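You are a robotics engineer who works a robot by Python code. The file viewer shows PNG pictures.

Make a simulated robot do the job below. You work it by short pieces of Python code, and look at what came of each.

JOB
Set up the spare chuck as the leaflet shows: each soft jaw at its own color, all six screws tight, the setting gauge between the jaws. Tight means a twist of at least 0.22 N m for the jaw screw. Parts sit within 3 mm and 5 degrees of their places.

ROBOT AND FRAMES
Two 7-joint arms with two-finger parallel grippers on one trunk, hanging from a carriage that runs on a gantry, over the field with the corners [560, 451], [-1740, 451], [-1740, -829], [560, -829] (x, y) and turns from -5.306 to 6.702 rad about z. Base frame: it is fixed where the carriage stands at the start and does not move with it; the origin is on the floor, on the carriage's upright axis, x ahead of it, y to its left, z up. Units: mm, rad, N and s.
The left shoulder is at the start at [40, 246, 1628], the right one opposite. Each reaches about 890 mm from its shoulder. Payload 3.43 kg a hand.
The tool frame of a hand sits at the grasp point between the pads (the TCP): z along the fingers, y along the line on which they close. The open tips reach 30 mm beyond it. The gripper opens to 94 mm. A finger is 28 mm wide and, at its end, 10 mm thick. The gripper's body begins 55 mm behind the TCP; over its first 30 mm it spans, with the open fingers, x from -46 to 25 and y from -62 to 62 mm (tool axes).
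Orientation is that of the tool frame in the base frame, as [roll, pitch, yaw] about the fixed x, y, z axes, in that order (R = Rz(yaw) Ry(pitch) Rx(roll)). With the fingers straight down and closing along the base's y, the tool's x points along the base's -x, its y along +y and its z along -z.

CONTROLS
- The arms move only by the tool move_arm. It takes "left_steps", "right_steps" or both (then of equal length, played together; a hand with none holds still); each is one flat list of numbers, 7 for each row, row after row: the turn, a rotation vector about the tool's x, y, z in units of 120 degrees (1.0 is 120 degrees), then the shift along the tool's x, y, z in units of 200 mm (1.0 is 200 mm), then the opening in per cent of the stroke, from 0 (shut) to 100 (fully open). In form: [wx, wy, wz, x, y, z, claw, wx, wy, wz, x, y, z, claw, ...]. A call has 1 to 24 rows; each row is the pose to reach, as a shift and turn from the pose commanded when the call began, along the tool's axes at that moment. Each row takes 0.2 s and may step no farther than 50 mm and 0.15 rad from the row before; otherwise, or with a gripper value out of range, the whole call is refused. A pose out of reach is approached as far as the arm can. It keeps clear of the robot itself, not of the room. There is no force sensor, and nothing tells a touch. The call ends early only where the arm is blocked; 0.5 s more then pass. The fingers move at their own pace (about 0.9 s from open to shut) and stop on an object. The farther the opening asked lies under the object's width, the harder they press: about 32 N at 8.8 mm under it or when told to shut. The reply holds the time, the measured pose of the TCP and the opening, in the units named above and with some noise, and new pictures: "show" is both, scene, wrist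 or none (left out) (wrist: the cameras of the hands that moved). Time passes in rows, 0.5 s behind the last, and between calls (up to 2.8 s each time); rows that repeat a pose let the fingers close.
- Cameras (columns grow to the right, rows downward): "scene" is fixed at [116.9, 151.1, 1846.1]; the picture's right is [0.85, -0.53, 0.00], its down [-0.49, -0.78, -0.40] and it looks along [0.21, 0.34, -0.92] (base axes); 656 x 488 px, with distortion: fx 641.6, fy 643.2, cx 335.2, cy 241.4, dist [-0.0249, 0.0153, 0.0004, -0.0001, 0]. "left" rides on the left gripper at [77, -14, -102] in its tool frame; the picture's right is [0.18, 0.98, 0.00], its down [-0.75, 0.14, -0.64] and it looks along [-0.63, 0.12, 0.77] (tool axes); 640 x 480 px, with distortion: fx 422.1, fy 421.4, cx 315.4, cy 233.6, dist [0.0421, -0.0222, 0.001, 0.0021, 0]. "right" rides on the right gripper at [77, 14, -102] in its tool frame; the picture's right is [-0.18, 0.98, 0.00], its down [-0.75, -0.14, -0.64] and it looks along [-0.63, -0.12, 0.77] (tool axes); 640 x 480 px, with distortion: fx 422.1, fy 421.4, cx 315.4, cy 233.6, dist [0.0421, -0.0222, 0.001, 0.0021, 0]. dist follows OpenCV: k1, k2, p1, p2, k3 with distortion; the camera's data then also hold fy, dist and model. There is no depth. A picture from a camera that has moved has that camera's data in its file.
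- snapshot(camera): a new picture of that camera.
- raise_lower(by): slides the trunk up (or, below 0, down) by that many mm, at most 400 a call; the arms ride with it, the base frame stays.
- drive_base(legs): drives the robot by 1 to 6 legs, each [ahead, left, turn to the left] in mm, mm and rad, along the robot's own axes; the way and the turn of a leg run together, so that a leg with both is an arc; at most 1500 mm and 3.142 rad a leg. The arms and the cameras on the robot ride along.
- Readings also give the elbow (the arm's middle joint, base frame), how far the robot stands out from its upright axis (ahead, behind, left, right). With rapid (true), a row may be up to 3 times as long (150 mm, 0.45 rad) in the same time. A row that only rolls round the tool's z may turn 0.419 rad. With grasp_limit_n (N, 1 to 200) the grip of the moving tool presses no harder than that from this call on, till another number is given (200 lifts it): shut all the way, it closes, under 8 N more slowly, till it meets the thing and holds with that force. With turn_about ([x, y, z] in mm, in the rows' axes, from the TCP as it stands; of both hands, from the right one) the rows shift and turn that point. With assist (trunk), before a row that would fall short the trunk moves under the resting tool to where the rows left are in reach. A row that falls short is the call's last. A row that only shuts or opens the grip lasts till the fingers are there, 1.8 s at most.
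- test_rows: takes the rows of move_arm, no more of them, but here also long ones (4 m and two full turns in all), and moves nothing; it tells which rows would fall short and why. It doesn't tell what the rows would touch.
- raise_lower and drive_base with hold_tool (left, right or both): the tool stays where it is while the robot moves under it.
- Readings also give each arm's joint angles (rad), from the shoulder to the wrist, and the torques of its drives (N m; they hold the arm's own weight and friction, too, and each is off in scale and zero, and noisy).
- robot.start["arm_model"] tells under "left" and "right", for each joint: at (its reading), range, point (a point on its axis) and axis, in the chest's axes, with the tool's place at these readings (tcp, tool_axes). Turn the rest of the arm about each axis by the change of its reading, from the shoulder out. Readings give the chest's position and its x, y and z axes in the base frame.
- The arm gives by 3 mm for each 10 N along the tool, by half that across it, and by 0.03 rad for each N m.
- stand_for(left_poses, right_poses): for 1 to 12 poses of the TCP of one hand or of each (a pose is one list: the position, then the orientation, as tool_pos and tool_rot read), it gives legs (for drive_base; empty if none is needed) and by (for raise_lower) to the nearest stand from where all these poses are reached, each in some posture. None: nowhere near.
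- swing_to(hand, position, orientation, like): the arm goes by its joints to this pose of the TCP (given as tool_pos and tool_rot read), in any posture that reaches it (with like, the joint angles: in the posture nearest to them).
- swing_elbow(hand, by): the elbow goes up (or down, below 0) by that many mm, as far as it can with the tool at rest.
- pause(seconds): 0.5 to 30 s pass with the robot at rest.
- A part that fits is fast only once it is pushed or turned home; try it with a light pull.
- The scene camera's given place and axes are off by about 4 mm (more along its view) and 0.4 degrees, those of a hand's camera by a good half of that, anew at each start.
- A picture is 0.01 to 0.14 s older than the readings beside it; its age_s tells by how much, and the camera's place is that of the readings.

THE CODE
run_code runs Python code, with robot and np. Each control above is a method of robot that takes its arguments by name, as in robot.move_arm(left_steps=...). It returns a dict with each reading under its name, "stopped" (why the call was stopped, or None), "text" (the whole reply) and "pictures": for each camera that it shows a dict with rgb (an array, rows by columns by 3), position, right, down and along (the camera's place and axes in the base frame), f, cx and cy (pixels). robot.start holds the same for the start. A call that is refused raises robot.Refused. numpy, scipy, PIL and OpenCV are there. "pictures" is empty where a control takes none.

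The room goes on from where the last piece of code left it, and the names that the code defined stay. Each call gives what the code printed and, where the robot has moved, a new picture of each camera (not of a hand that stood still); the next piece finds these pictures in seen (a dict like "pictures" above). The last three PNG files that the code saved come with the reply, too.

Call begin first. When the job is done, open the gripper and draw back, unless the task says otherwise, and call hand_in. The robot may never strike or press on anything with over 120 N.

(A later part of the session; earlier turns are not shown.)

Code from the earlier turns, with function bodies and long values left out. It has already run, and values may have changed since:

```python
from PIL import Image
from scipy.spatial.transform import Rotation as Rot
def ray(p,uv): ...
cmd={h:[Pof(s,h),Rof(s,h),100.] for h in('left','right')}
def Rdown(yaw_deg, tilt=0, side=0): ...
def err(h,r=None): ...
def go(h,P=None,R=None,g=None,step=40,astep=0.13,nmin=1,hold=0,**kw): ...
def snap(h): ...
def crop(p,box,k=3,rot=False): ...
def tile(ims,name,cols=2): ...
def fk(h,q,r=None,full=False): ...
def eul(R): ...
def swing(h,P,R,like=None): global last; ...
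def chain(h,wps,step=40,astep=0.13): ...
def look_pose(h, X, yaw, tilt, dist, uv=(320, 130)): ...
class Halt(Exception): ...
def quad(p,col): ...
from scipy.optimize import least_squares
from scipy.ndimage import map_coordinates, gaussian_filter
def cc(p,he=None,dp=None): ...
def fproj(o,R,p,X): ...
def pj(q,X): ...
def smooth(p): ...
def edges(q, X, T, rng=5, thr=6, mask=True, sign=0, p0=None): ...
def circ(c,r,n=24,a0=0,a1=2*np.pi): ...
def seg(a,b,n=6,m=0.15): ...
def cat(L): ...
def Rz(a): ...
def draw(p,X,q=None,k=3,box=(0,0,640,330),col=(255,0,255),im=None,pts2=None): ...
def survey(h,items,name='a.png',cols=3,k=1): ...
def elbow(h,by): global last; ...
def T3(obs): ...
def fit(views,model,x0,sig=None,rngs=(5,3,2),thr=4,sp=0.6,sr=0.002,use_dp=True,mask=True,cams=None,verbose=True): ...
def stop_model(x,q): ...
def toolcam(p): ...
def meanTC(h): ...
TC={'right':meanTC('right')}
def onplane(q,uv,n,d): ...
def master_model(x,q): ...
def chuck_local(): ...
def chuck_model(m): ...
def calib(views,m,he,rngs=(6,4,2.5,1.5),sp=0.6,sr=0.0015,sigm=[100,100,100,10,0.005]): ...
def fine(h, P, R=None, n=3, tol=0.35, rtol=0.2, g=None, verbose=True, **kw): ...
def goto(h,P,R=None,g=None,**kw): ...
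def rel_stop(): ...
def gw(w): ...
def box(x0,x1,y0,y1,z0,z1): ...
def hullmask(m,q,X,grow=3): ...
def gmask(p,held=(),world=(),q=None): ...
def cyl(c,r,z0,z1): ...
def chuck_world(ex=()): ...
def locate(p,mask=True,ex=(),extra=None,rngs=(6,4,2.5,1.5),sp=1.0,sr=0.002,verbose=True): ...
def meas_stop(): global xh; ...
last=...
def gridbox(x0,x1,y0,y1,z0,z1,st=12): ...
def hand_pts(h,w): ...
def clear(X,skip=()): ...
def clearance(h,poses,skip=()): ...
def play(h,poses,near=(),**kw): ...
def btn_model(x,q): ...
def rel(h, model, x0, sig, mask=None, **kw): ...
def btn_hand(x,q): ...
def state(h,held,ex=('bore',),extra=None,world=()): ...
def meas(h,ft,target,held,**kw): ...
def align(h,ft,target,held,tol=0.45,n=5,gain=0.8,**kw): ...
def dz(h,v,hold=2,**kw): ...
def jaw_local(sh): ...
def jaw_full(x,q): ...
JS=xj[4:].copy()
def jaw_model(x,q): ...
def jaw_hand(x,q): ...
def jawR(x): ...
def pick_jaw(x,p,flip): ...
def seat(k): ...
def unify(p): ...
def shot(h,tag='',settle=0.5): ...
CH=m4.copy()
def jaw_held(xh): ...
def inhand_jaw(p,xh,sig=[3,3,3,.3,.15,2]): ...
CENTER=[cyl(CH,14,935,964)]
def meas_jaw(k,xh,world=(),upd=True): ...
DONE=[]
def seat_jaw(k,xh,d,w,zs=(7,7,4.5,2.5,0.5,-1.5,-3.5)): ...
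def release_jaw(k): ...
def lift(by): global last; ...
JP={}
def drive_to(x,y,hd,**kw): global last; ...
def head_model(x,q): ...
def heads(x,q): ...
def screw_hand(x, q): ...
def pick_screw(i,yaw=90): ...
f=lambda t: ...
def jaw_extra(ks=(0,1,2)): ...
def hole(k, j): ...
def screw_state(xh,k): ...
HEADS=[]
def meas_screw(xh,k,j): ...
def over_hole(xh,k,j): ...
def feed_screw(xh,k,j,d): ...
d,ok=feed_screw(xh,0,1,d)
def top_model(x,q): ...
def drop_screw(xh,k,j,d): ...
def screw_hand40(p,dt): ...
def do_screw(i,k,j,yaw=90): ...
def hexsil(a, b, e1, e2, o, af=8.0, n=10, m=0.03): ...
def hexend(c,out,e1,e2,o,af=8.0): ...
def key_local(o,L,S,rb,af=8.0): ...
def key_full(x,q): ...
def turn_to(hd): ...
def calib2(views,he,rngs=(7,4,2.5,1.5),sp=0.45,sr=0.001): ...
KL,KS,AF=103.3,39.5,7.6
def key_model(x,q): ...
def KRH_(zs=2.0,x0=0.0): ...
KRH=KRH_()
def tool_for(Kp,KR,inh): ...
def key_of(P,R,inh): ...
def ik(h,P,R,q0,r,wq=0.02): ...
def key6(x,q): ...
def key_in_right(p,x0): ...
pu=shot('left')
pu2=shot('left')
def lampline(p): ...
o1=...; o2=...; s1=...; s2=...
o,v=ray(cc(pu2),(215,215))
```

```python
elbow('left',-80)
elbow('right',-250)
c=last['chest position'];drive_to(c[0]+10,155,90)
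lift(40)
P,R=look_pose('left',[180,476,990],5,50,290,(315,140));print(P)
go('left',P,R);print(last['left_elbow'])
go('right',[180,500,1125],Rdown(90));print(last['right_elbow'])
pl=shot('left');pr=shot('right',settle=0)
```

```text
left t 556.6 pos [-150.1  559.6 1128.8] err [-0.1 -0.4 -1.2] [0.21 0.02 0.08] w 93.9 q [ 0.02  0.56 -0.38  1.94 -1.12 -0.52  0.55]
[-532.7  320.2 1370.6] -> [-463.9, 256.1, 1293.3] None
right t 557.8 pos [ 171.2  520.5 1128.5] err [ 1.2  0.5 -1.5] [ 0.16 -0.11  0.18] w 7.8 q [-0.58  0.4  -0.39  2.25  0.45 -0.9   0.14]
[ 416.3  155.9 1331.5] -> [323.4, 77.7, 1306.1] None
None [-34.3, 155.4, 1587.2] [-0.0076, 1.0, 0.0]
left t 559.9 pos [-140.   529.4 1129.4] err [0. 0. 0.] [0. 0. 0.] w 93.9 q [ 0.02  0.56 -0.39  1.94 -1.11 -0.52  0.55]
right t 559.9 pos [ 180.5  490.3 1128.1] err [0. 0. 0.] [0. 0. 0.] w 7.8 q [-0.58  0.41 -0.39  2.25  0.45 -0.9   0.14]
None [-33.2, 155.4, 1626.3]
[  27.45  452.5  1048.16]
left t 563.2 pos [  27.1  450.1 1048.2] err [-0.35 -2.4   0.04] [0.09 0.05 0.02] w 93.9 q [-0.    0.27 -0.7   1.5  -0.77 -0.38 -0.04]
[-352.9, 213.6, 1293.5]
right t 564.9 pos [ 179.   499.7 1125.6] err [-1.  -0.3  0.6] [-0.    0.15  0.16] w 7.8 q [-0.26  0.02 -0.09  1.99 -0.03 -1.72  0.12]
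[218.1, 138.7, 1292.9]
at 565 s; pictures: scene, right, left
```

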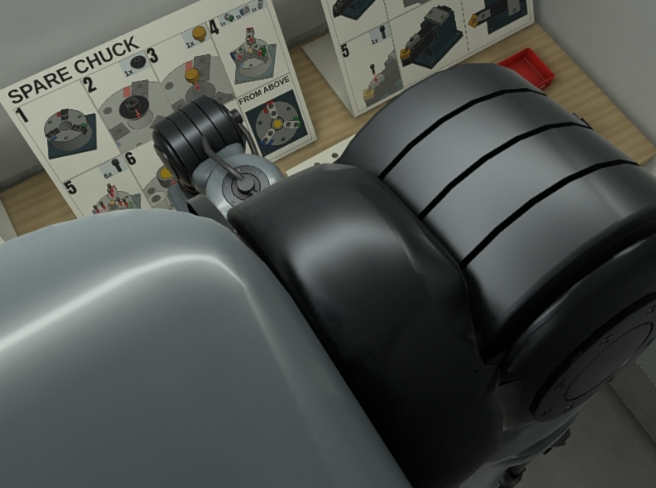

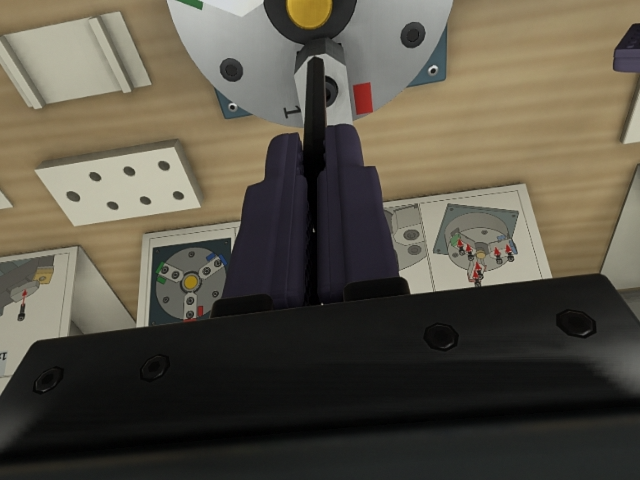

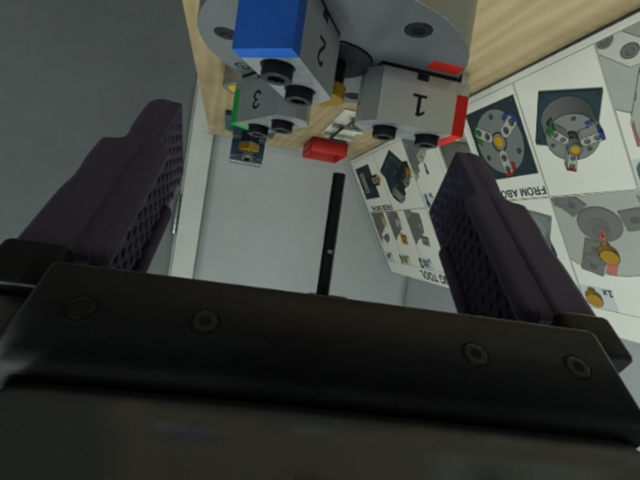

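```python
KH=np.array([5.7,0,KL+12,0,0,0.])   # tip in right tool, rotvec deg
def KR_(kh): return Rot.from_rotvec(np.radians(kh[3:6])).as_matrix()@KRH[1]
def key_held(kh): return [box(-.5,KL+5,-5,5,-4.5,4.5)@KR_(kh).T+kh[:3],box(KL-5,KL+5,0,KS+.5,-4.5,4.5)@KR_(kh).T+kh[:3]]
def yaw_of(R): return np.degrees(np.arctan2(-R[1,0],-R[0,0]))
def Rk(yaw,kh=None):
    # tool orientation that makes the key's long arm vertical
    kh=KH if kh is None else kh
    return Rdown(yaw)@Rot.from_rotvec(np.radians([kh[3],kh[4],0])).as_matrix().T
def kpose(tip,yaw,kh=None):
    kh=KH if kh is None else kh;R=Rk(yaw,kh);return np.array(tip,float)-R@kh[:3],R
def kpath(t0,y0,t1,y1,dy=8.0,step=6):
    n=max(1,int(np.ceil(abs(y1-y0)/dy)),int(np.ceil(np.linalg.norm(np.array(t1)-t0)/step)))
    return [(*kpose(np.array(t0)+(np.array(t1)-t0)*i/n,y0+(y1-y0)*i/n),0.) for i in range(1,n+1)]
KS_={'tip':None,'yaw':90.}
def kgo(tip=None,yaw=None,dy=8.0,step=6,hold=0,**kw):
    t1=KS_['tip'] if tip is None else np.array(tip,float);y1=KS_['yaw'] if yaw is None else yaw
    ps=kpath(KS_['tip'],KS_['yaw'],t1,y1,dy,step);n=len(ps);t0,y0=KS_['tip'],KS_['yaw'];ps+=[ps[-1]]*hold
    for i in range(0,len(ps),24):
        play('right',ps[i:i+24],verbose=False,**kw);f=min(1,(i+24)/n)
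        KS_['tip']=t0+(t1-t0)*f;KS_['yaw']=y0+(y1-y0)*f
go('right',*kpose([180,500,992],90));KS_['tip']=np.array([180,500,992.])
PAIRS=[]
def pair():
    pr=shot('right',settle=0);pl=shot('left',settle=0);PAIRS.append((pr,pl));print(KS_['yaw'],pr['q'],err('right')[0],last['right_elbow'])
for yw in (90,180,250,300,180,90,0,-70,-120):
    try: kgo(yaw=yw,hold=2)
    except Halt as e:
        print('halt',yw,KS_['yaw'],str(e)[:200])
        if 'stopped' in str(e): raise
        continue
    pair()
```

```text
right t 565.9 pos [ 179.4  505.1 1108.2] err [-0.6 -0.6  0.9] [0.11 0.03 0.16] w 7.8 q [-0.25  0.02 -0.09  1.93 -0.02 -1.68  0.12]
90.0 [-0.25  0.02 -0.09  1.93 -0.02 -1.68  0.12] [-0.5 -1.   1.1] [214.4, 142.4, 1290.0]
180.0 [-0.23 -0.1   0.11  1.91 -0.65 -1.69 -1.04] [-0.8  0.8  0.3] [179.4, 147.9, 1293.0]
250.0 [-0.17 -0.22  0.28  1.88 -1.11 -1.75 -2.  ] [ 1.05 -0.84  0.6 ] [145.4, 168.0, 1293.8]
300.0 [-0.17 -0.21  0.29  1.87 -1.09 -1.74 -2.9 ] [ 2.15 -0.06 -1.  ] [148.5, 167.2, 1294.9]
180.0 [-0.26 -0.02 -0.02  1.93 -0.29 -1.68 -1.26] [ 0.1 -1.7 -0.4] [199.6, 139.7, 1293.8]
90.0 [-0.23  0.08 -0.2   1.92  0.33 -1.68 -0.11] [-0.2 -3.  -0.6] [232.3, 150.2, 1290.6]
0.0 [-0.15  0.2  -0.4   1.88  0.96 -1.72  1.05] [ 1.4 -0.7  0.3] [267.1, 172.1, 1291.5]
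-70.0 [-0.1   0.27 -0.53  1.86  1.22 -1.76  2.14] [ 0.15 -0.64  0.1 ] [288.7, 192.9, 1292.8]
-120.0 [-0.08  0.28 -0.56  1.85  1.26 -1.77  3.  ] [ 0.05 -2.26  0.1 ] [287.7, 195.9, 1297.2]
at 587 s; pictures: scene, right
```

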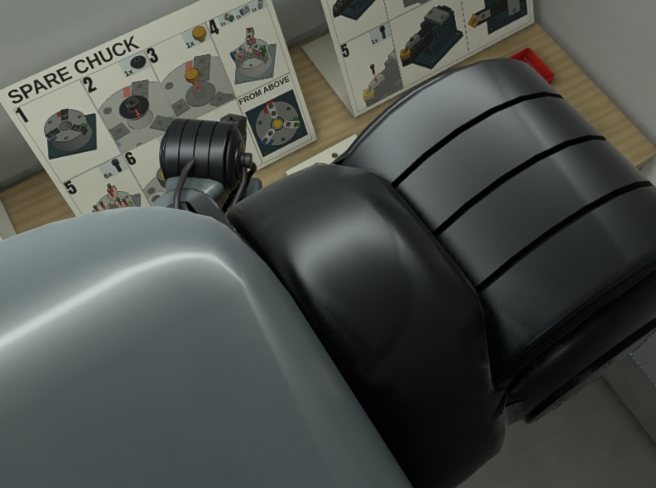

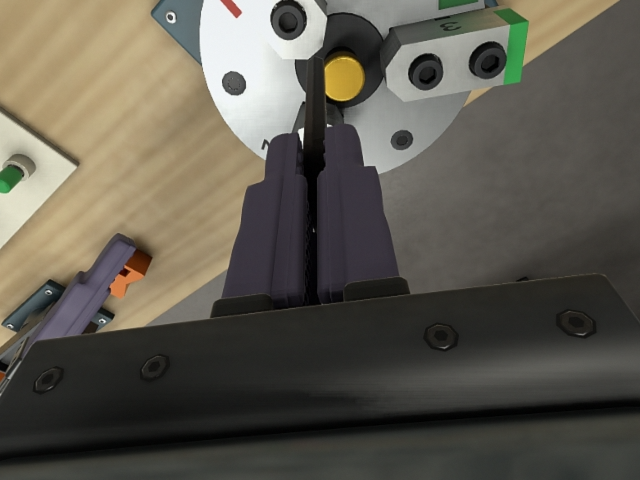

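```python
def jaw_outline(k):
    X,T=jaw_local(JS);X,T=X[40:],T[40:];x=JP[k];R=Rz(x[3]);return X@R.T+x[:3],T@R.T
def rlocate(p,kh=None,verbose=False):
    held=key_held(KH if kh is None else kh)
    M=gmask(p,held,CENTER+HEADS);q=locate(p,M,ex=('bore',)+tuple(DONE),verbose=verbose);p['q_']=q;return q
for pr,pl in PAIRS: rlocate(pr,verbose=True)
pl=PAIRS[0][1]
def lloc(pl,verbose=False):
    X,T=chuck_world(('bore',)+tuple(DONE));q=cc(pl);M=gmask(pl,[],CENTER+HEADS)
    u=pj(q,X);ok=(u[:,0]>0)&(u[:,0]<639)&(u[:,1]>0)&(u[:,1]<479);ok[ok]=M[u[ok,1].astype(int),u[ok,0].astype(int)]>0
    # far edges of the jaw tops and the near coloured edges
    E=cat([(X[ok],T[ok]),jaw_outline(0),jaw_outline(1)])
    d=np.zeros(6);M2=gmask(pl,[],HEADS)
    for rng in(4,2.5,1.5):
        idx,u,nn=edges(cc(pl,None,d),*E,rng+1,4,mask=M2,p0=pl);c=(rng/4)**2
        def res(d):
            e=((pj(cc(pl,None,d),E[0][idx])-u)*nn).sum(1);res.e=e
            return np.r_[np.sign(e)*np.sqrt(c*np.log1p(e**2/c))/0.4,d[:3]/0.002,d[3:]/1.0]
        d=least_squares(res,d,x_scale='jac').x;res(d)
    if verbose: print('left n',len(idx),np.median(abs(res.e)).round(2),np.degrees(d[:3]),d[3:])
    lloc.X=E[0][idx];return cc(pl,None,d)
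ql=lloc(pl,True);QL=ql
def keyview(kh,q):
    # q['T']: (P,R) of the right tool in q's frame
    P,R=q['T'];Rw=R@KR_(kh);c=P+R@kh[:3];X,T=key_local(Rw.T@(q['position']-c),KL,KS,12,AF);sel=X[:,0]<80
    return X[sel]@Rw.T+c,T[sel]@Rw.T
V=[];Q=[]
for pr,pl in PAIRS:
    q=dict(QL);q['T']=(pr['Pt'],pr['Rt']);V.append(pl);Q.append(q)
    q=toolcam(pr);q['T']=(np.zeros(3),np.eye(3));V.append(pr);Q.append(q)
def fitkey(V,Q,kh,sig=[2,2,2,1,1,.3],**kw):
    Ms=[gmask(p) for p in V];old=edges
    return fit(V,keyview,kh,sig=sig,cams=Q,mask=np.ones((480,640),np.uint8) if False else True,**kw)
_edges=edges
def edges(q,X,T,rng=5,thr=6,mask=True,sign=0,p0=None):
    if mask is True and p0 is not None and p0['h'] in TC:
        if 'gm' not in p0: p0['gm']=gmask(p0)
        mask=p0['gm']
    return _edges(q,X,T,rng,thr,mask,sign,p0)
KH1=fit(V,keyview,KH,sig=[2,2,2,1,1,.3],cams=Q,rngs=(5,3,2))
tile([draw(V[i],keyview(KH1,Q[i])[0],Q[i],4,(260,120,400,300)) for i in(0,2,4,12)]+[draw(V[i],keyview(KH1,Q[i])[0],Q[i],7,(280,40,350,140)) for i in(1,3,5,13)],'a.png',4)
draw(PAIRS[0][1],lloc.X,QL,4,(180,0,500,180)).save('b.png')
```

```text
locate n 94 med 0.15 dp [-0.03 -0.03 -0.  ] [0.54 0.16 0.22]
locate n 38 med 0.15 dp [-0.02 -0.03  0.02] [ 0.65 -0.    0.19]
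locate n 70 med 0.12 dp [-0.1   0.02  0.01] [ 0.45 -0.83  0.06]
locate n 65 med 0.12 dp [ 0.01 -0.01  0.02] [-0.49  0.01  1.48]
locate n 44 med 0.16 dp [ 0.02 -0.01  0.  ] [0.09 0.82 0.64]
locate n 96 med 0.14 dp [-0.01 -0.02 -0.01] [0.47 0.88 0.77]
locate n 53 med 0.13 dp [ 0.01  0.03 -0.02] [-0.89  0.34  0.35]
locate n 65 med 0.13 dp [ 0.03 -0.03 -0.02] [-0.23 -0.13  0.85]
locate n 76 med 0.14 dp [ 0.01 -0.02 -0.04] [0.66 0.37 0.94]
left n 138 0.21 [-0.08 -0.17 -0.12] [ 0.68 -0.27 -1.12]
fit n 991 med 0.26 x [  6.81   0.06 115.32  -0.07   0.33  -0.85]
at 587 s; pictures: b.png
```

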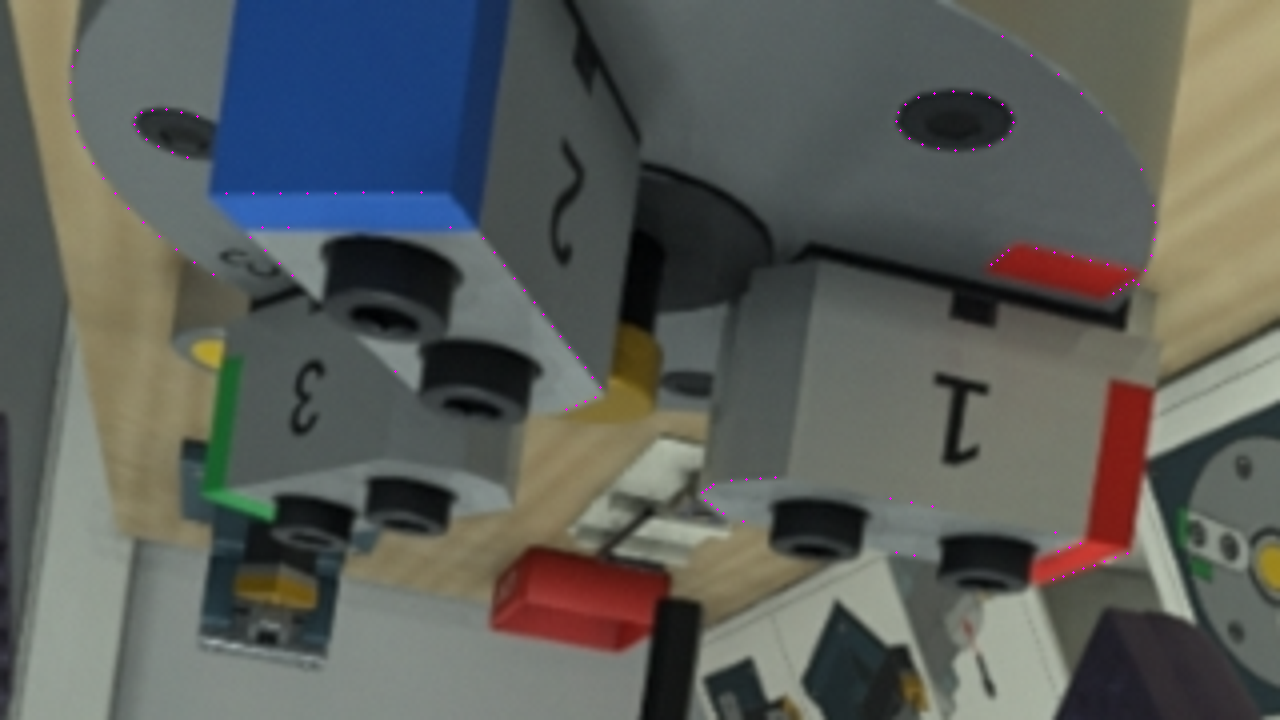

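```python
KH=KH1.copy();KH[5]=0
tile([draw(V[i],keyview(KH1,Q[i])[0],Q[i],3,(260,120,400,300)) for i in(0,2,4,12)]+[draw(V[i],keyview(KH1,Q[i])[0],Q[i],5.4,(280,40,350,140)) for i in(1,3,5,13)],'b.png',4)
def rect(p,q,c,half=10,n=160,gain=3.0):
    g=np.linspace(-half,half,n);X,Y=np.meshgrid(g,-g);P=np.c_[X.ravel()+c[0],Y.ravel()+c[1],np.full(n*n,c[2])];u=pj(q,P)
    im=np.stack([map_coordinates(p['rgb'][...,k].astype(float),[u[:,1],u[:,0]],order=3,mode='constant') for k in range(3)],-1).reshape(n,n,3)
    return Image.fromarray(np.clip(im*gain,0,255).astype(np.uint8))
NAMES=[(k,j) for k in range(3) for j in (0,1)]
NOM={(k,j):CH[:3]+Rz(CH[3]+90+120*k)@[45+32*j,0,0] for k,j in NAMES}
ims=[]
for kj in NAMES:
    c=np.r_[NOM[kj][:2],979.8];row=[]
    for pr,pl in PAIRS:
        u=pj(pr['q_'],c)[0];M=gmask(pr,key_held(KH))
        if 12<u[0]<628 and 12<u[1]<300 and M[int(u[1])-10:int(u[1])+10,int(u[0])-10:int(u[0])+10].all(): row.append(rect(pr,pr['q_'],c,n=200))
    row=row[:5];ims+=row+[Image.new('RGB',(200,200))]*(5-len(row))
tile(ims,'a.png',5)
```

```text
at 587 s; pictures: b.png, a.png
```

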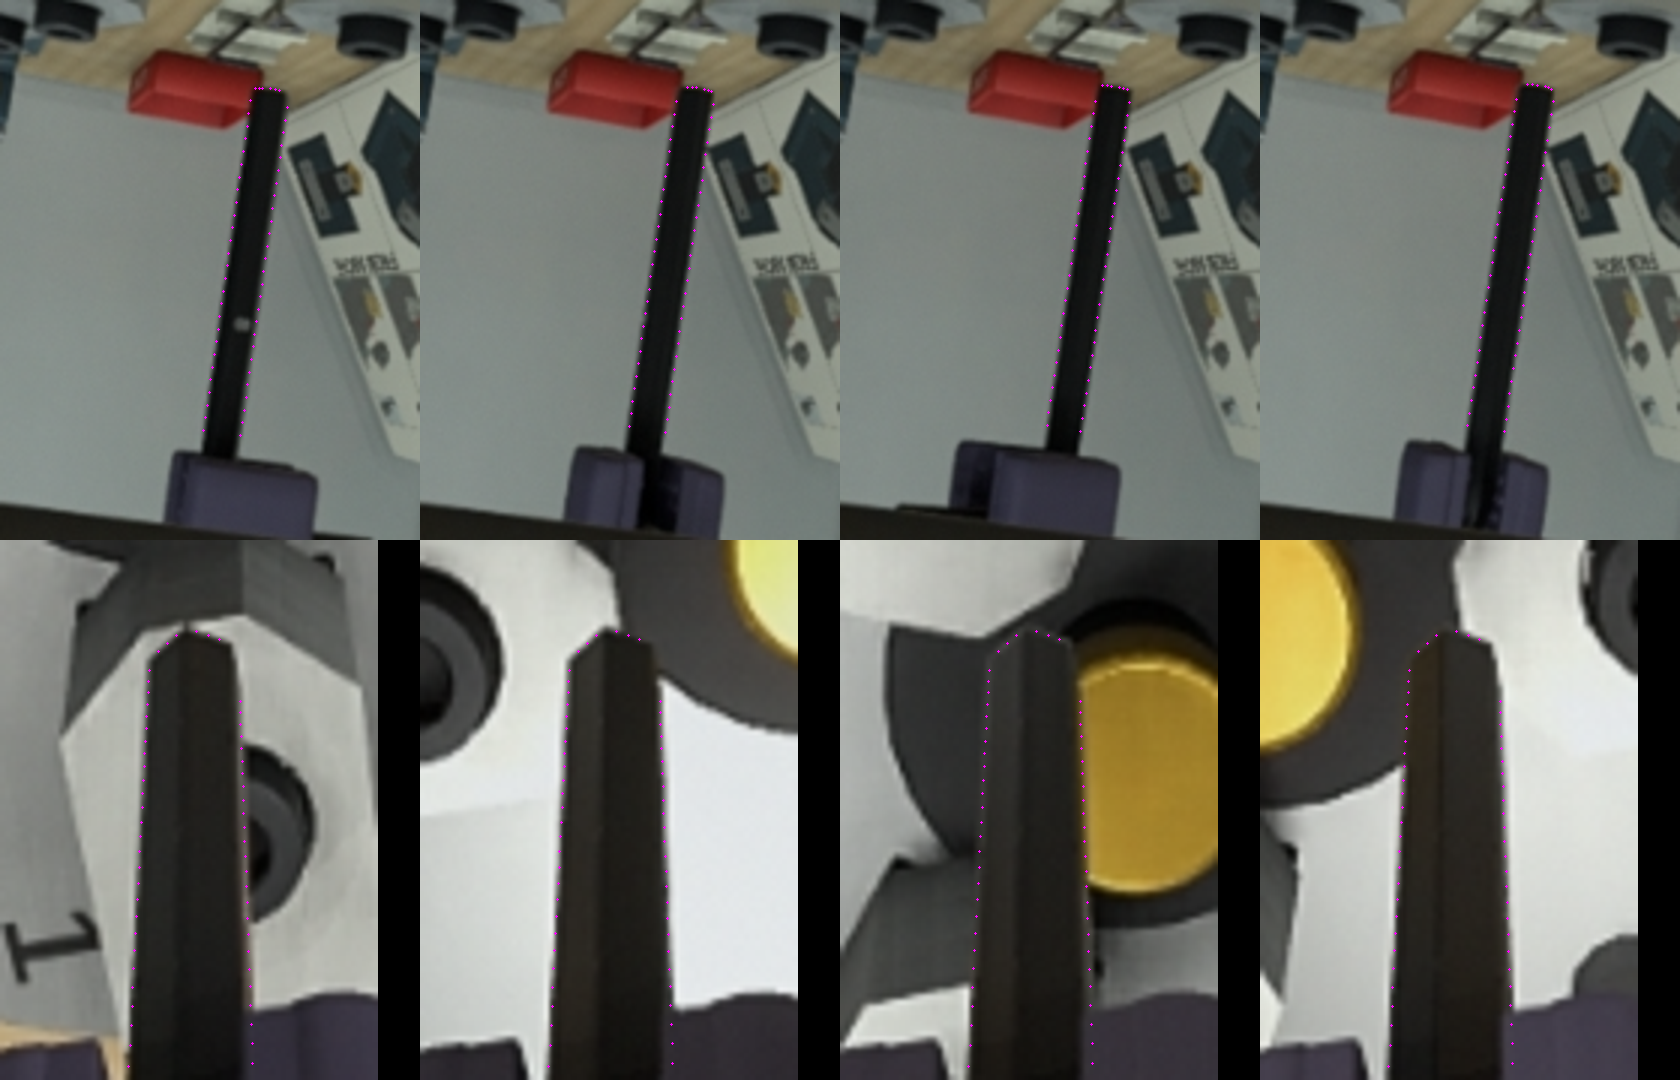

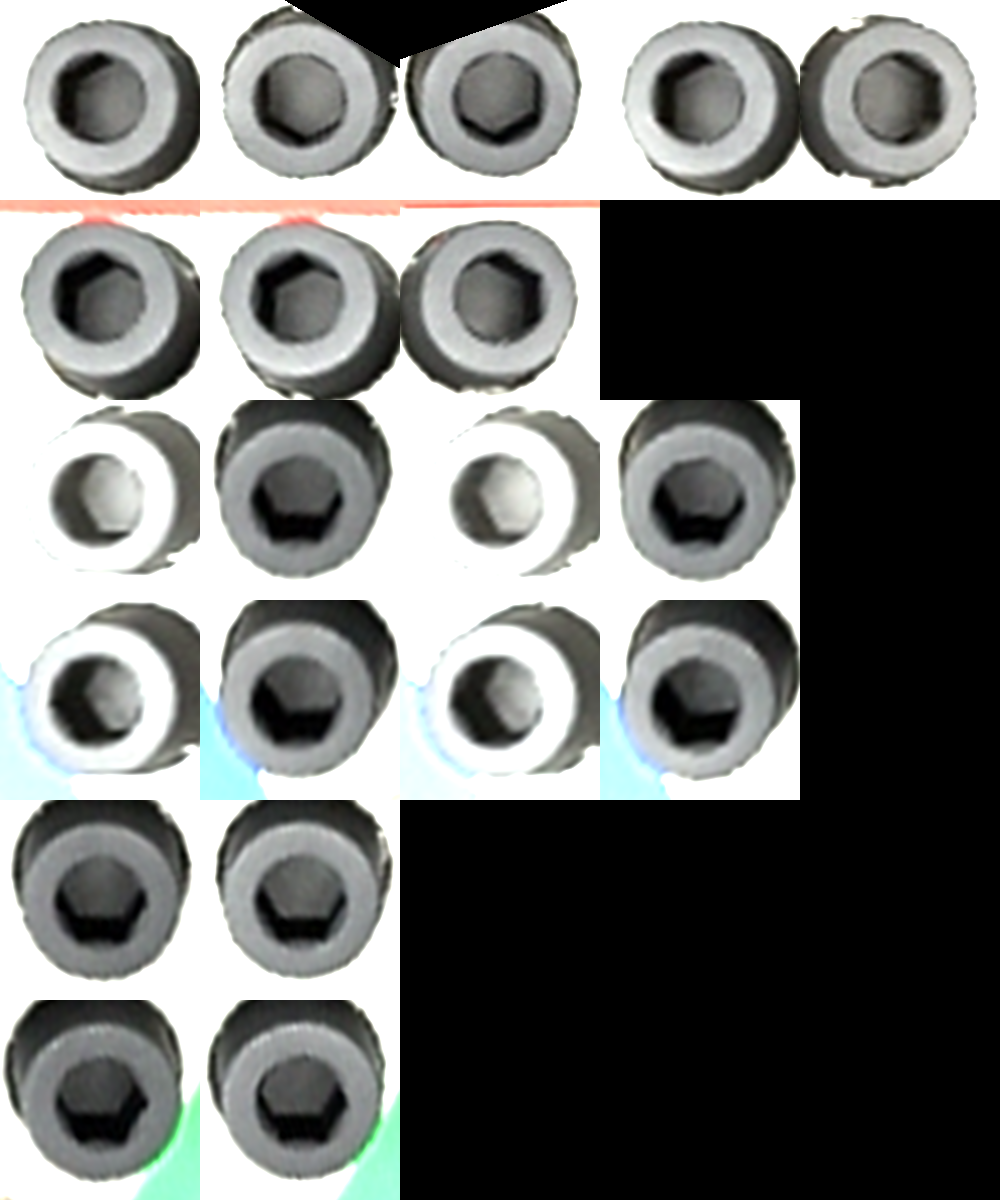

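```python
for pr,pl in PAIRS:
    Pc,Rcm=pr['cmd'];print(round(yaw_of(Rcm)),(pr['Pt']+pr['Rt']@KH[:3])-(Pc+Rcm@KH[:3]),np.degrees(Rot.from_matrix(pr['Rt']@Rcm.T).as_rotvec()))
HC={}
for kj in NAMES:
    c=np.r_[NOM[kj][:2],979.8];Vv=[];Qq=[]
    for pr,pl in PAIRS:
        u=pj(pr['q_'],c)[0];M=gmask(pr,key_held(KH))
        if 12<u[0]<628 and 12<u[1]<300 and M[int(u[1])-18:int(u[1])+18,int(u[0])-18:int(u[0])+18].all(): Vv.append(pr);Qq.append(pr['q_'])
    x=fit(Vv,lambda x,q:circ(x,7.8,36),c,sig=[.5,.5,1.],cams=Qq,rngs=(2,1.5,1),verbose=False,thr=3);HC[kj]=x;print(kj,len(Vv),x-c)
```

```text
90 [-0.41 -0.69  1.45] [0.1  0.02 0.17]
180 [0.3  0.03 0.6 ] [0.09 0.12 0.26]
-110 [ 0.7  -1.7   0.44] [-0.12  0.06  0.01]
-60 [ 0.34 -0.17  0.62] [-0.07  0.19  0.24]
180 [ 0.26 -0.97  0.52] [-0.06 -0.06  0.09]
90 [ 0.35 -1.52  0.05] [-0.02  0.12 -0.01]
0 [ 0.44 -0.68  0.42] [-0.06  0.17  0.16]
-70 [-0.61 -1.65  0.42] [-0.08  0.07  0.15]
-120 [-0.07 -1.35  0.85] [ 0.08  0.14 -0.06]
(0, 0) 6 [-0.01  0.06  0.86]
(0, 1) 3 [-0.04  0.09  0.68]
(1, 0) 4 [-0.11  0.    0.54]
(1, 1) 4 [-0.22 -0.08  0.46]
(2, 0) 2 [0.1  0.56 1.84]
(2, 1) 2 [-0.1   0.75  1.96]
at 587 s; pictures: none, as the robot has not moved
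```

```python
OFF=np.array([0.15,-0.97,0.6])
def key_inhand(p,kh):
    # pivot about the grip (pitch), small lean and shift across
    q=toolcam(p);q['T']=(np.zeros(3),np.eye(3))
    def mk(y):
        k=kh.copy();k[4]+=y[0];k[0]+=np.radians(y[0])*97;k[3]+=y[1];k[1]-=np.radians(y[1])*97;return k
    y=fit([p],lambda y,q:keyview(mk(y),q),[0,0],sig=[2,1],cams=[q],rngs=(3,2,1.5),verbose=False,thr=5);return mk(y),y
def kmeas(kj,inh=False,tag=''):
    p=shot('right',settle=0);q=rlocate(p);kh=KH;y=None
    if inh: kh,y=key_inhand(p,KH)
    tip=p['Pt']+p['Rt']@kh[:3];d=tip[:2]-NOM[kj][:2];tq=np.array(last['right_joint torques'])
    lagw=np.degrees(Rot.from_matrix(p['Rt']@cmd['right'][1].T).as_rotvec())[2]
    print(tag,'yaw',round(KS_['yaw'],1),'d',d,'z',tip[2].round(2),'lag',(tip[2]-KS_['tip'][2]-OFF[2]).round(2),'yawlag',lagw.round(2),'tq4,6,7',tq[[3,5,6]],'w',p['w'],'n',len(locate.X),'' if y is None else y)
    kmeas.p=p;kmeas.tip=tip;kmeas.kh=kh;kmeas.tq=tq;kmeas.lag=tip[2]-KS_['tip'][2]-OFF[2];return d
def lview(kj,k=6):
    p=shot('left',settle=0);u=pj(QL,np.r_[NOM[kj][:2],980])[0].astype(int);lview.p=p
    return crop(p,(u[0]-30,u[1]-25,u[0]+30,u[1]+35),k,True)
kj=(0,1)
kgo([180,520,994],90,dy=8.4)
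kgo(np.r_[NOM[kj][:2],994]-OFF,270,dy=8.4)
kgo(np.r_[NOM[kj][:2],983]-OFF,hold=2)
d=kmeas(kj,True);ims=[lview(kj)]
if np.linalg.norm(d)>0.45: kgo(KS_['tip']-[*(0.7*d),0],hold=2);d=kmeas(kj,True)
for z in (981,979,977,975,973.5):
    kgo(np.r_[KS_['tip'][:2],z-OFF[2]],hold=2);d=kmeas(kj);ims.append(lview(kj))
    if kmeas.lag>1.6: break
tile(ims,'a.png',3)
```

```text
Traceback (most recent call last):
  File "code107", line 20, in <module>
    kgo([180,520,994],90,dy=8.4)
    ~~~^^^^^^^^^^^^^^^^^^^^^^^^^
  File "code103", line 20, in kgo
    play('right',ps[i:i+24],verbose=False,**kw);f=min(1,(i+24)/n)
    ~~~~^^^^^^^^^^^^^^^^^^^^^^^^^^^^^^^^^^^^^^^
  File "code46", line 33, in play
    return _play(h,poses,**kw)
  File "code21", line 9, in play
    if 'every row is in reach' not in t: raise Halt('reach: '+t)
                                         ^^^^^^^^^^^^^^^^^^^^^^^
Halt: reach: right hand would fall short: row 22, 23, 24 (row 22: joint 5, 7 at its end (1 is at the shoulder); short by 2.0 mm and 2.88 rad; another posture of the arm reaches the last pose; with assist the robot looks for a place from which the rows are in reach)
at 587 s; pictures: scene
```

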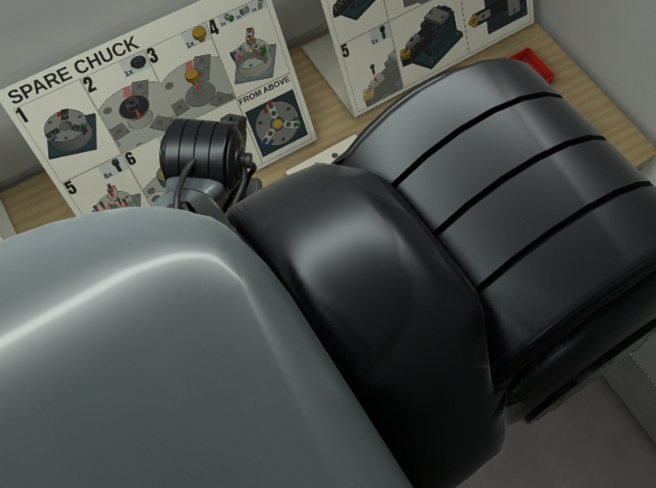

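```python
def kgo(tip=None,yaw=None,dy=8.3,step=6,hold=0,**kw):
    t1=KS_['tip'] if tip is None else np.array(tip,float);y1=KS_['yaw'] if yaw is None else yaw
    ps=kpath(KS_['tip'],KS_['yaw'],t1,y1,dy,step);n=len(ps);t0,y0=KS_['tip'],KS_['yaw']
    for i in range(0,n,20):
        ch=ps[i:i+20]+([ps[-1]]*hold if i+20>=n else [])
        play('right',ch,verbose=False,**kw);f=min(1,(i+20)/n)
        KS_['tip']=t0+(t1-t0)*f;KS_['yaw']=y0+(y1-y0)*f
kgo([180,520,994],90)
kgo(np.r_[NOM[kj][:2],994]-OFF,270)
kgo(np.r_[NOM[kj][:2],983]-OFF,hold=2)
d=kmeas(kj,True);ims=[lview(kj)]
if np.linalg.norm(d)>0.45: kgo(KS_['tip']-[*(0.7*d),0],hold=2);d=kmeas(kj,True)
for z in (981,979,977,975,973.5):
    kgo(np.r_[KS_['tip'][:2],z-OFF[2]],hold=2);d=kmeas(kj);ims.append(lview(kj))
    if kmeas.lag>1.6: break
tile(ims,'a.png',3)
```

```text
yaw 270.0 d [ 0.95 -0.58] z 983.16 lag 0.16 yawlag -0.26 tq4,6,7 [8.39 0.03 0.  ] w 7.8 n 119 [ 0.29 -0.02]
 yaw 270.0 d [-0.07  0.02] z 983.13 lag 0.13 yawlag -0.23 tq4,6,7 [ 8.54  0.09 -0.01] w 7.8 n 118 [ 0.3  -0.05]
 yaw 270.0 d [-0.29 -0.42] z 980.96 lag -0.04 yawlag -0.24 tq4,6,7 [ 8.68 -0.02  0.  ] w 7.8 n 118 
 yaw 270.0 d [0.05 0.15] z 979.21 lag 0.21 yawlag -0.28 tq4,6,7 [ 8.75  0.16 -0.04] w 7.8 n 119 
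 yaw 270.0 d [0.28 0.04] z 976.99 lag -0.01 yawlag -0.27 tq4,6,7 [8.51 0.06 0.  ] w 7.8 n 119 
 yaw 270.0 d [0.07 0.03] z 974.91 lag -0.09 yawlag -0.27 tq4,6,7 [8.91 0.23 0.  ] w 7.8 n 119 
 yaw 270.0 d [-0.04  0.1 ] z 974.03 lag 0.53 yawlag -0.23 tq4,6,7 [ 8.45  0.13 -0.06] w 7.8 n 118
at 604 s; pictures: scene, right, a.png
```

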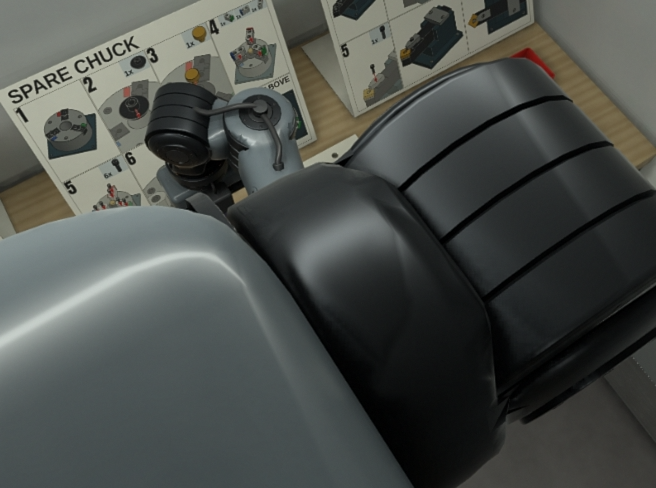

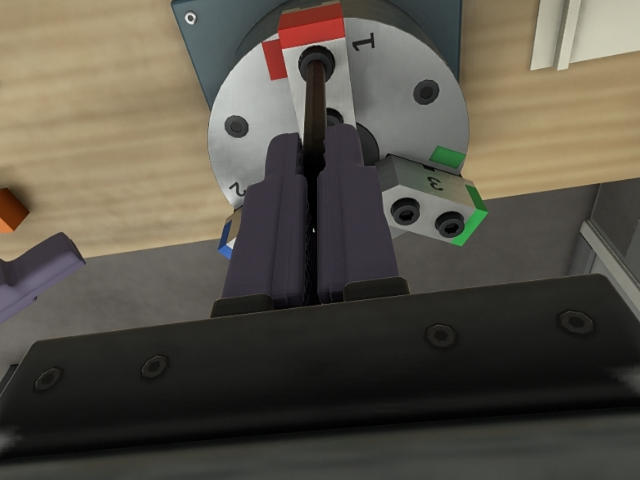

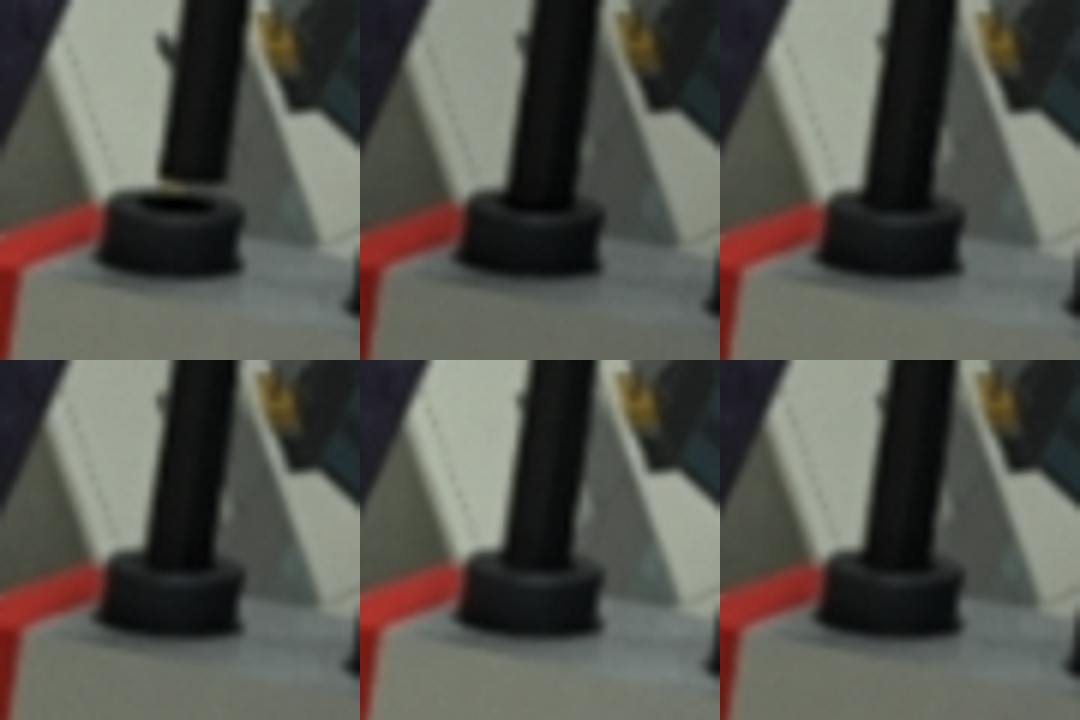

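```python
kgo(KS_['tip']-[0,0,1.3],hold=2);d=kmeas(kj);ims=[lview(kj)]
for i in range(8):
    dzz=-(max(0,1.3-kmeas.lag))*0.8
    kgo(KS_['tip']+[0,0,dzz],KS_['yaw']-45,hold=1);d=kmeas(kj,True);ims.append(lview(kj))
    if abs(kmeas.tq[6])>0.3 or np.linalg.norm(d)>2: break
tile(ims,'a.png',5)
```

```text
yaw 270.0 d [0.03 0.06] z 974.09 lag 1.89 yawlag -0.26 tq4,6,7 [ 6.9   0.2  -0.05] w 7.8 n 118 
 yaw 225.0 d [0.36 0.42] z 973.94 lag 1.74 yawlag 0.34 tq4,6,7 [ 7.2   0.43 -0.05] w 7.8 n 62 [ 0.23 -0.3 ]
 yaw 180.0 d [-0.47  0.48] z 973.48 lag 1.28 yawlag -0.31 tq4,6,7 [7.37 0.35 0.06] w 7.8 n 52 [-0.36 -0.2 ]
 yaw 135.0 d [-0.19  0.76] z 974.23 lag 2.05 yawlag -0.22 tq4,6,7 [7.65 0.47 0.07] w 7.8 n 48 [-0.48 -0.14]
 yaw 90.0 d [0.54 0.56] z 974.42 lag 2.24 yawlag 0.03 tq4,6,7 [8.72 0.34 0.08] w 7.8 n 30 [-0.39  0.15]
 yaw 45.0 d [0.99 0.36] z 973.44 lag 1.26 yawlag 0.36 tq4,6,7 [ 7.79 -0.05  0.08] w 7.8 n 59 [-0.41  0.26]
 yaw 0.0 d [-0.73  0.39] z 972.69 lag 0.54 yawlag 0.27 tq4,6,7 [7.76 0.26 0.01] w 7.8 n 67 [ 0.6  -0.06]
 yaw -45.0 d [ 0.37 -0.66] z 973.04 lag 1.5 yawlag 0.09 tq4,6,7 [ 7.36 -0.12  0.07] w 7.8 n 89 [-0.44  0.29]
 yaw -90.0 d [-0.19 -0.72] z 972.5 lag 0.95 yawlag -0.21 tq4,6,7 [7.08 0.1  0.02] w 7.8 n 119 [-0.56  0.06]
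at 617 s; pictures: scene, a.png
```

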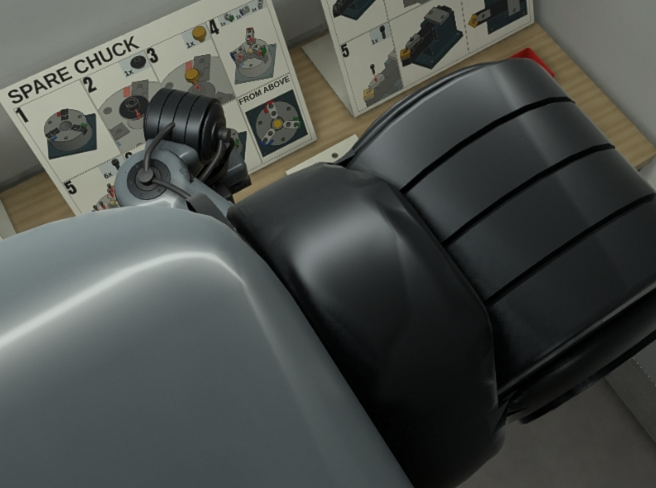

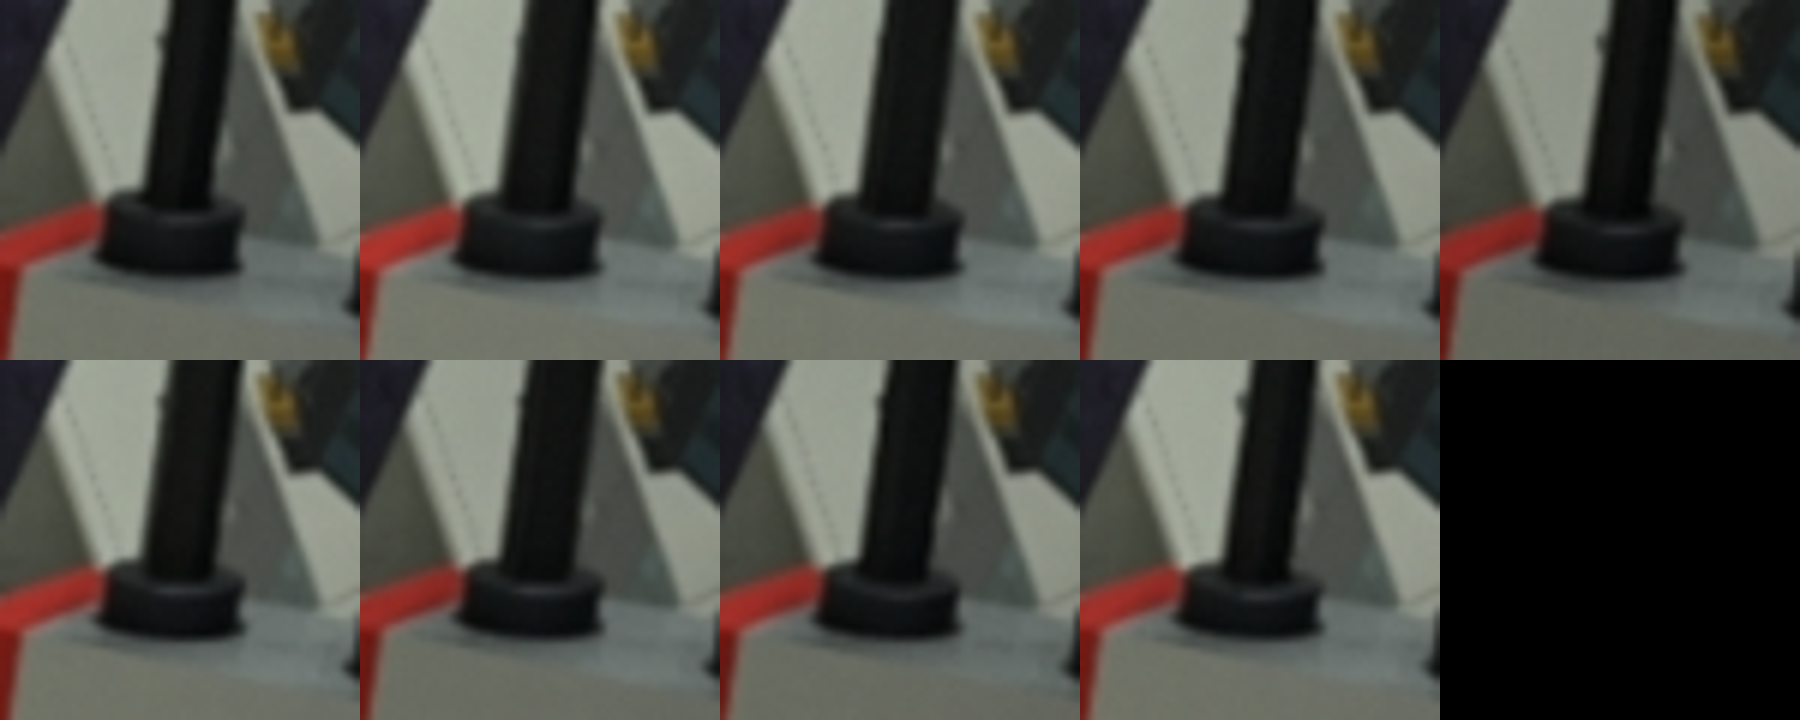

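```python
PITCH=1.5;SD=6.35
ST={kj_:{'zb':974.05,'turned':0.,'hex':30. if kj_[0]==0 else 0.} for kj_ in NAMES}
ST[(0,1)].update(zb=972.55,turned=360.,hex=33.)
def lift_out(kj):
    kgo(KS_['tip']+[0,0,1.0],KS_['yaw']+2.5,hold=0)
    kgo(np.r_[KS_['tip'][:2],max(ST[kj]['zb']+SD+5,979)-OFF[2]],step=4,hold=1)
def enter(kj,ymax=276):
    global KH,OFF
    S=ST[kj];y0=S['hex']+60*np.floor((ymax-S['hex'])/60);top=S['zb']+SD
    same=np.linalg.norm(KS_['tip'][:2]+OFF[:2]-NOM[kj][:2])<4
    if not same:
        kgo(np.r_[KS_['tip'][:2],992]);kgo(np.r_[NOM[kj][:2],992]-OFF,step=20)
    kgo(None,y0)
    kgo(np.r_[NOM[kj][:2],top+3]-OFF,hold=2)
    d=kmeas(kj,True,'hover');y=kmeas.kh-KH
    if abs(y[4])>0.15 or abs(y[3])>0.15:
        KH=kmeas.kh.copy();kgo(None,None,hold=2);d=kmeas(kj,True,'hover2')
    for it in range(3):
        if np.linalg.norm(d)<0.55: break
        kgo(KS_['tip']-[*(0.65*d),0],hold=2);d=kmeas(kj,True,'hover3')
    for attempt,dyaw in enumerate((0,4,-4,8,-8)):
        kgo(np.r_[KS_['tip'][:2],top-2.8-OFF[2]],y0+dyaw,step=2.5,hold=2);d=kmeas(kj,False,'enter')
        if kmeas.tip[2]<top-1.5: break
    else: raise Halt('no entry')
    kgo(np.r_[KS_['tip'][:2],S['zb']-1.0-OFF[2]],step=2.5,hold=2);d=kmeas(kj,False,'bottom')
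    if kmeas.tip[2]>S['zb']+1.3: raise Halt('not at bottom')
    # centre the command on the screw axis
    KS_['corr']=np.r_[NOM[kj][:2]-OFF[:2]]
def tq7(n=1):
    global last
    v=[last['right_joint torques'][6]]
    for i in range(n-1): last=robot.pause(seconds=0.5);v.append(last['right_joint torques'][6])
    return float(np.mean(v))
def turn(kj,yend=-90,zfine=967.5,tgt=0.36,fine=7.5):
    S=ST[kj];log=[]
    while KS_['yaw']>yend+0.1:
        room=(S['zb']-zfine)/PITCH*360
        st=min(KS_['yaw']-yend,60 if room>60 else (fine if room<fine else room))
        if log and log[-1]>0.16: st=min(st,3 if log[-1]<0.28 else 1.5)
        xy=KS_['tip'][:2]+(KS_['corr']-KS_['tip'][:2])*min(1,st/90)
        kgo(np.r_[xy,KS_['tip'][2]-PITCH*st/360],KS_['yaw']-st,tol=(7,6))
        S['zb']-=PITCH*st/360;S['turned']+=st;t=tq7();log.append(t)
        if t>0.16: t=tq7(3);log[-1]=t
        if t>tgt: break
    S['hex']=(KS_['yaw']+3)%60
    print('torques',np.round(log,2).tolist(),'turned',S['turned'],'zb',round(S['zb'],2))
    d=kmeas(kj,True,'end');return log[-1]>tgt
ims=[]
for i in range(2):
    lift_out(kj);enter(kj);done=turn(kj,zfine=969.5);ims.append(lview(kj))
    if done: break
tile(ims,'a.png',3)
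```

```text
hover yaw 273.0 d [ 1.14 -0.47] z 981.8 lag -0.1 yawlag -0.05 tq4,6,7 [8.38 0.01 0.  ] w 7.8 n 119 [ 0.2  -0.12]
hover2 yaw 273.0 d [ 0.87 -0.44] z 981.77 lag -0.13 yawlag -0.07 tq4,6,7 [8.09 0.02 0.02] w 7.8 n 119 [ 0.01 -0.01]
hover3 yaw 273.0 d [0.24 1.99] z 981.72 lag -0.18 yawlag -0.08 tq4,6,7 [8.36 0.04 0.  ] w 7.8 n 119 [ 1.09 -0.2 ]
hover3 yaw 273.0 d [-0.59 -1.2 ] z 981.67 lag -0.23 yawlag -0.08 tq4,6,7 [7.95 0.   0.  ] w 7.8 n 118 [0.01 0.01]
hover3 yaw 273.0 d [-0.19 -0.27] z 982.65 lag 0.75 yawlag -0.08 tq4,6,7 [8.43 0.05 0.06] w 7.8 n 118 [0.02 0.02]
enter yaw 273.0 d [-0.92 -0.62] z 978.49 lag 2.39 yawlag -0.02 tq4,6,7 [6.8  0.38 0.07] w 7.8 n 118 
enter yaw 277.0 d [-0.92 -0.09] z 978.39 lag 2.29 yawlag -0.08 tq4,6,7 [6.67 0.19 0.08] w 7.8 n 121 
enter yaw 269.0 d [-0.91 -0.02] z 978.37 lag 2.27 yawlag 0.08 tq4,6,7 [ 6.64 -0.29  0.07] w 7.8 n 117 
enter yaw 281.0 d [-0.83 -0.05] z 978.49 lag 2.39 yawlag -0.16 tq4,6,7 [6.29 0.03 0.  ] w 7.8 n 119 
enter yaw 265.0 d [-0.47  0.17] z 978.45 lag 2.35 yawlag -0.02 tq4,6,7 [ 6.79 -0.04  0.05] w 7.8 n 115 
Traceback (most recent call last):
  File "code110", line 51, in <module>
    lift_out(kj);enter(kj);done=turn(kj,zfine=969.5);ims.append(lview(kj))
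                 ~~~~~^^^^
  File "code110", line 25, in enter
    else: raise Halt('no entry')
          ^^^^^^^^^^^^^^^^^^^^^^
Halt: no entry
at 637 s; pictures: scene, right
```

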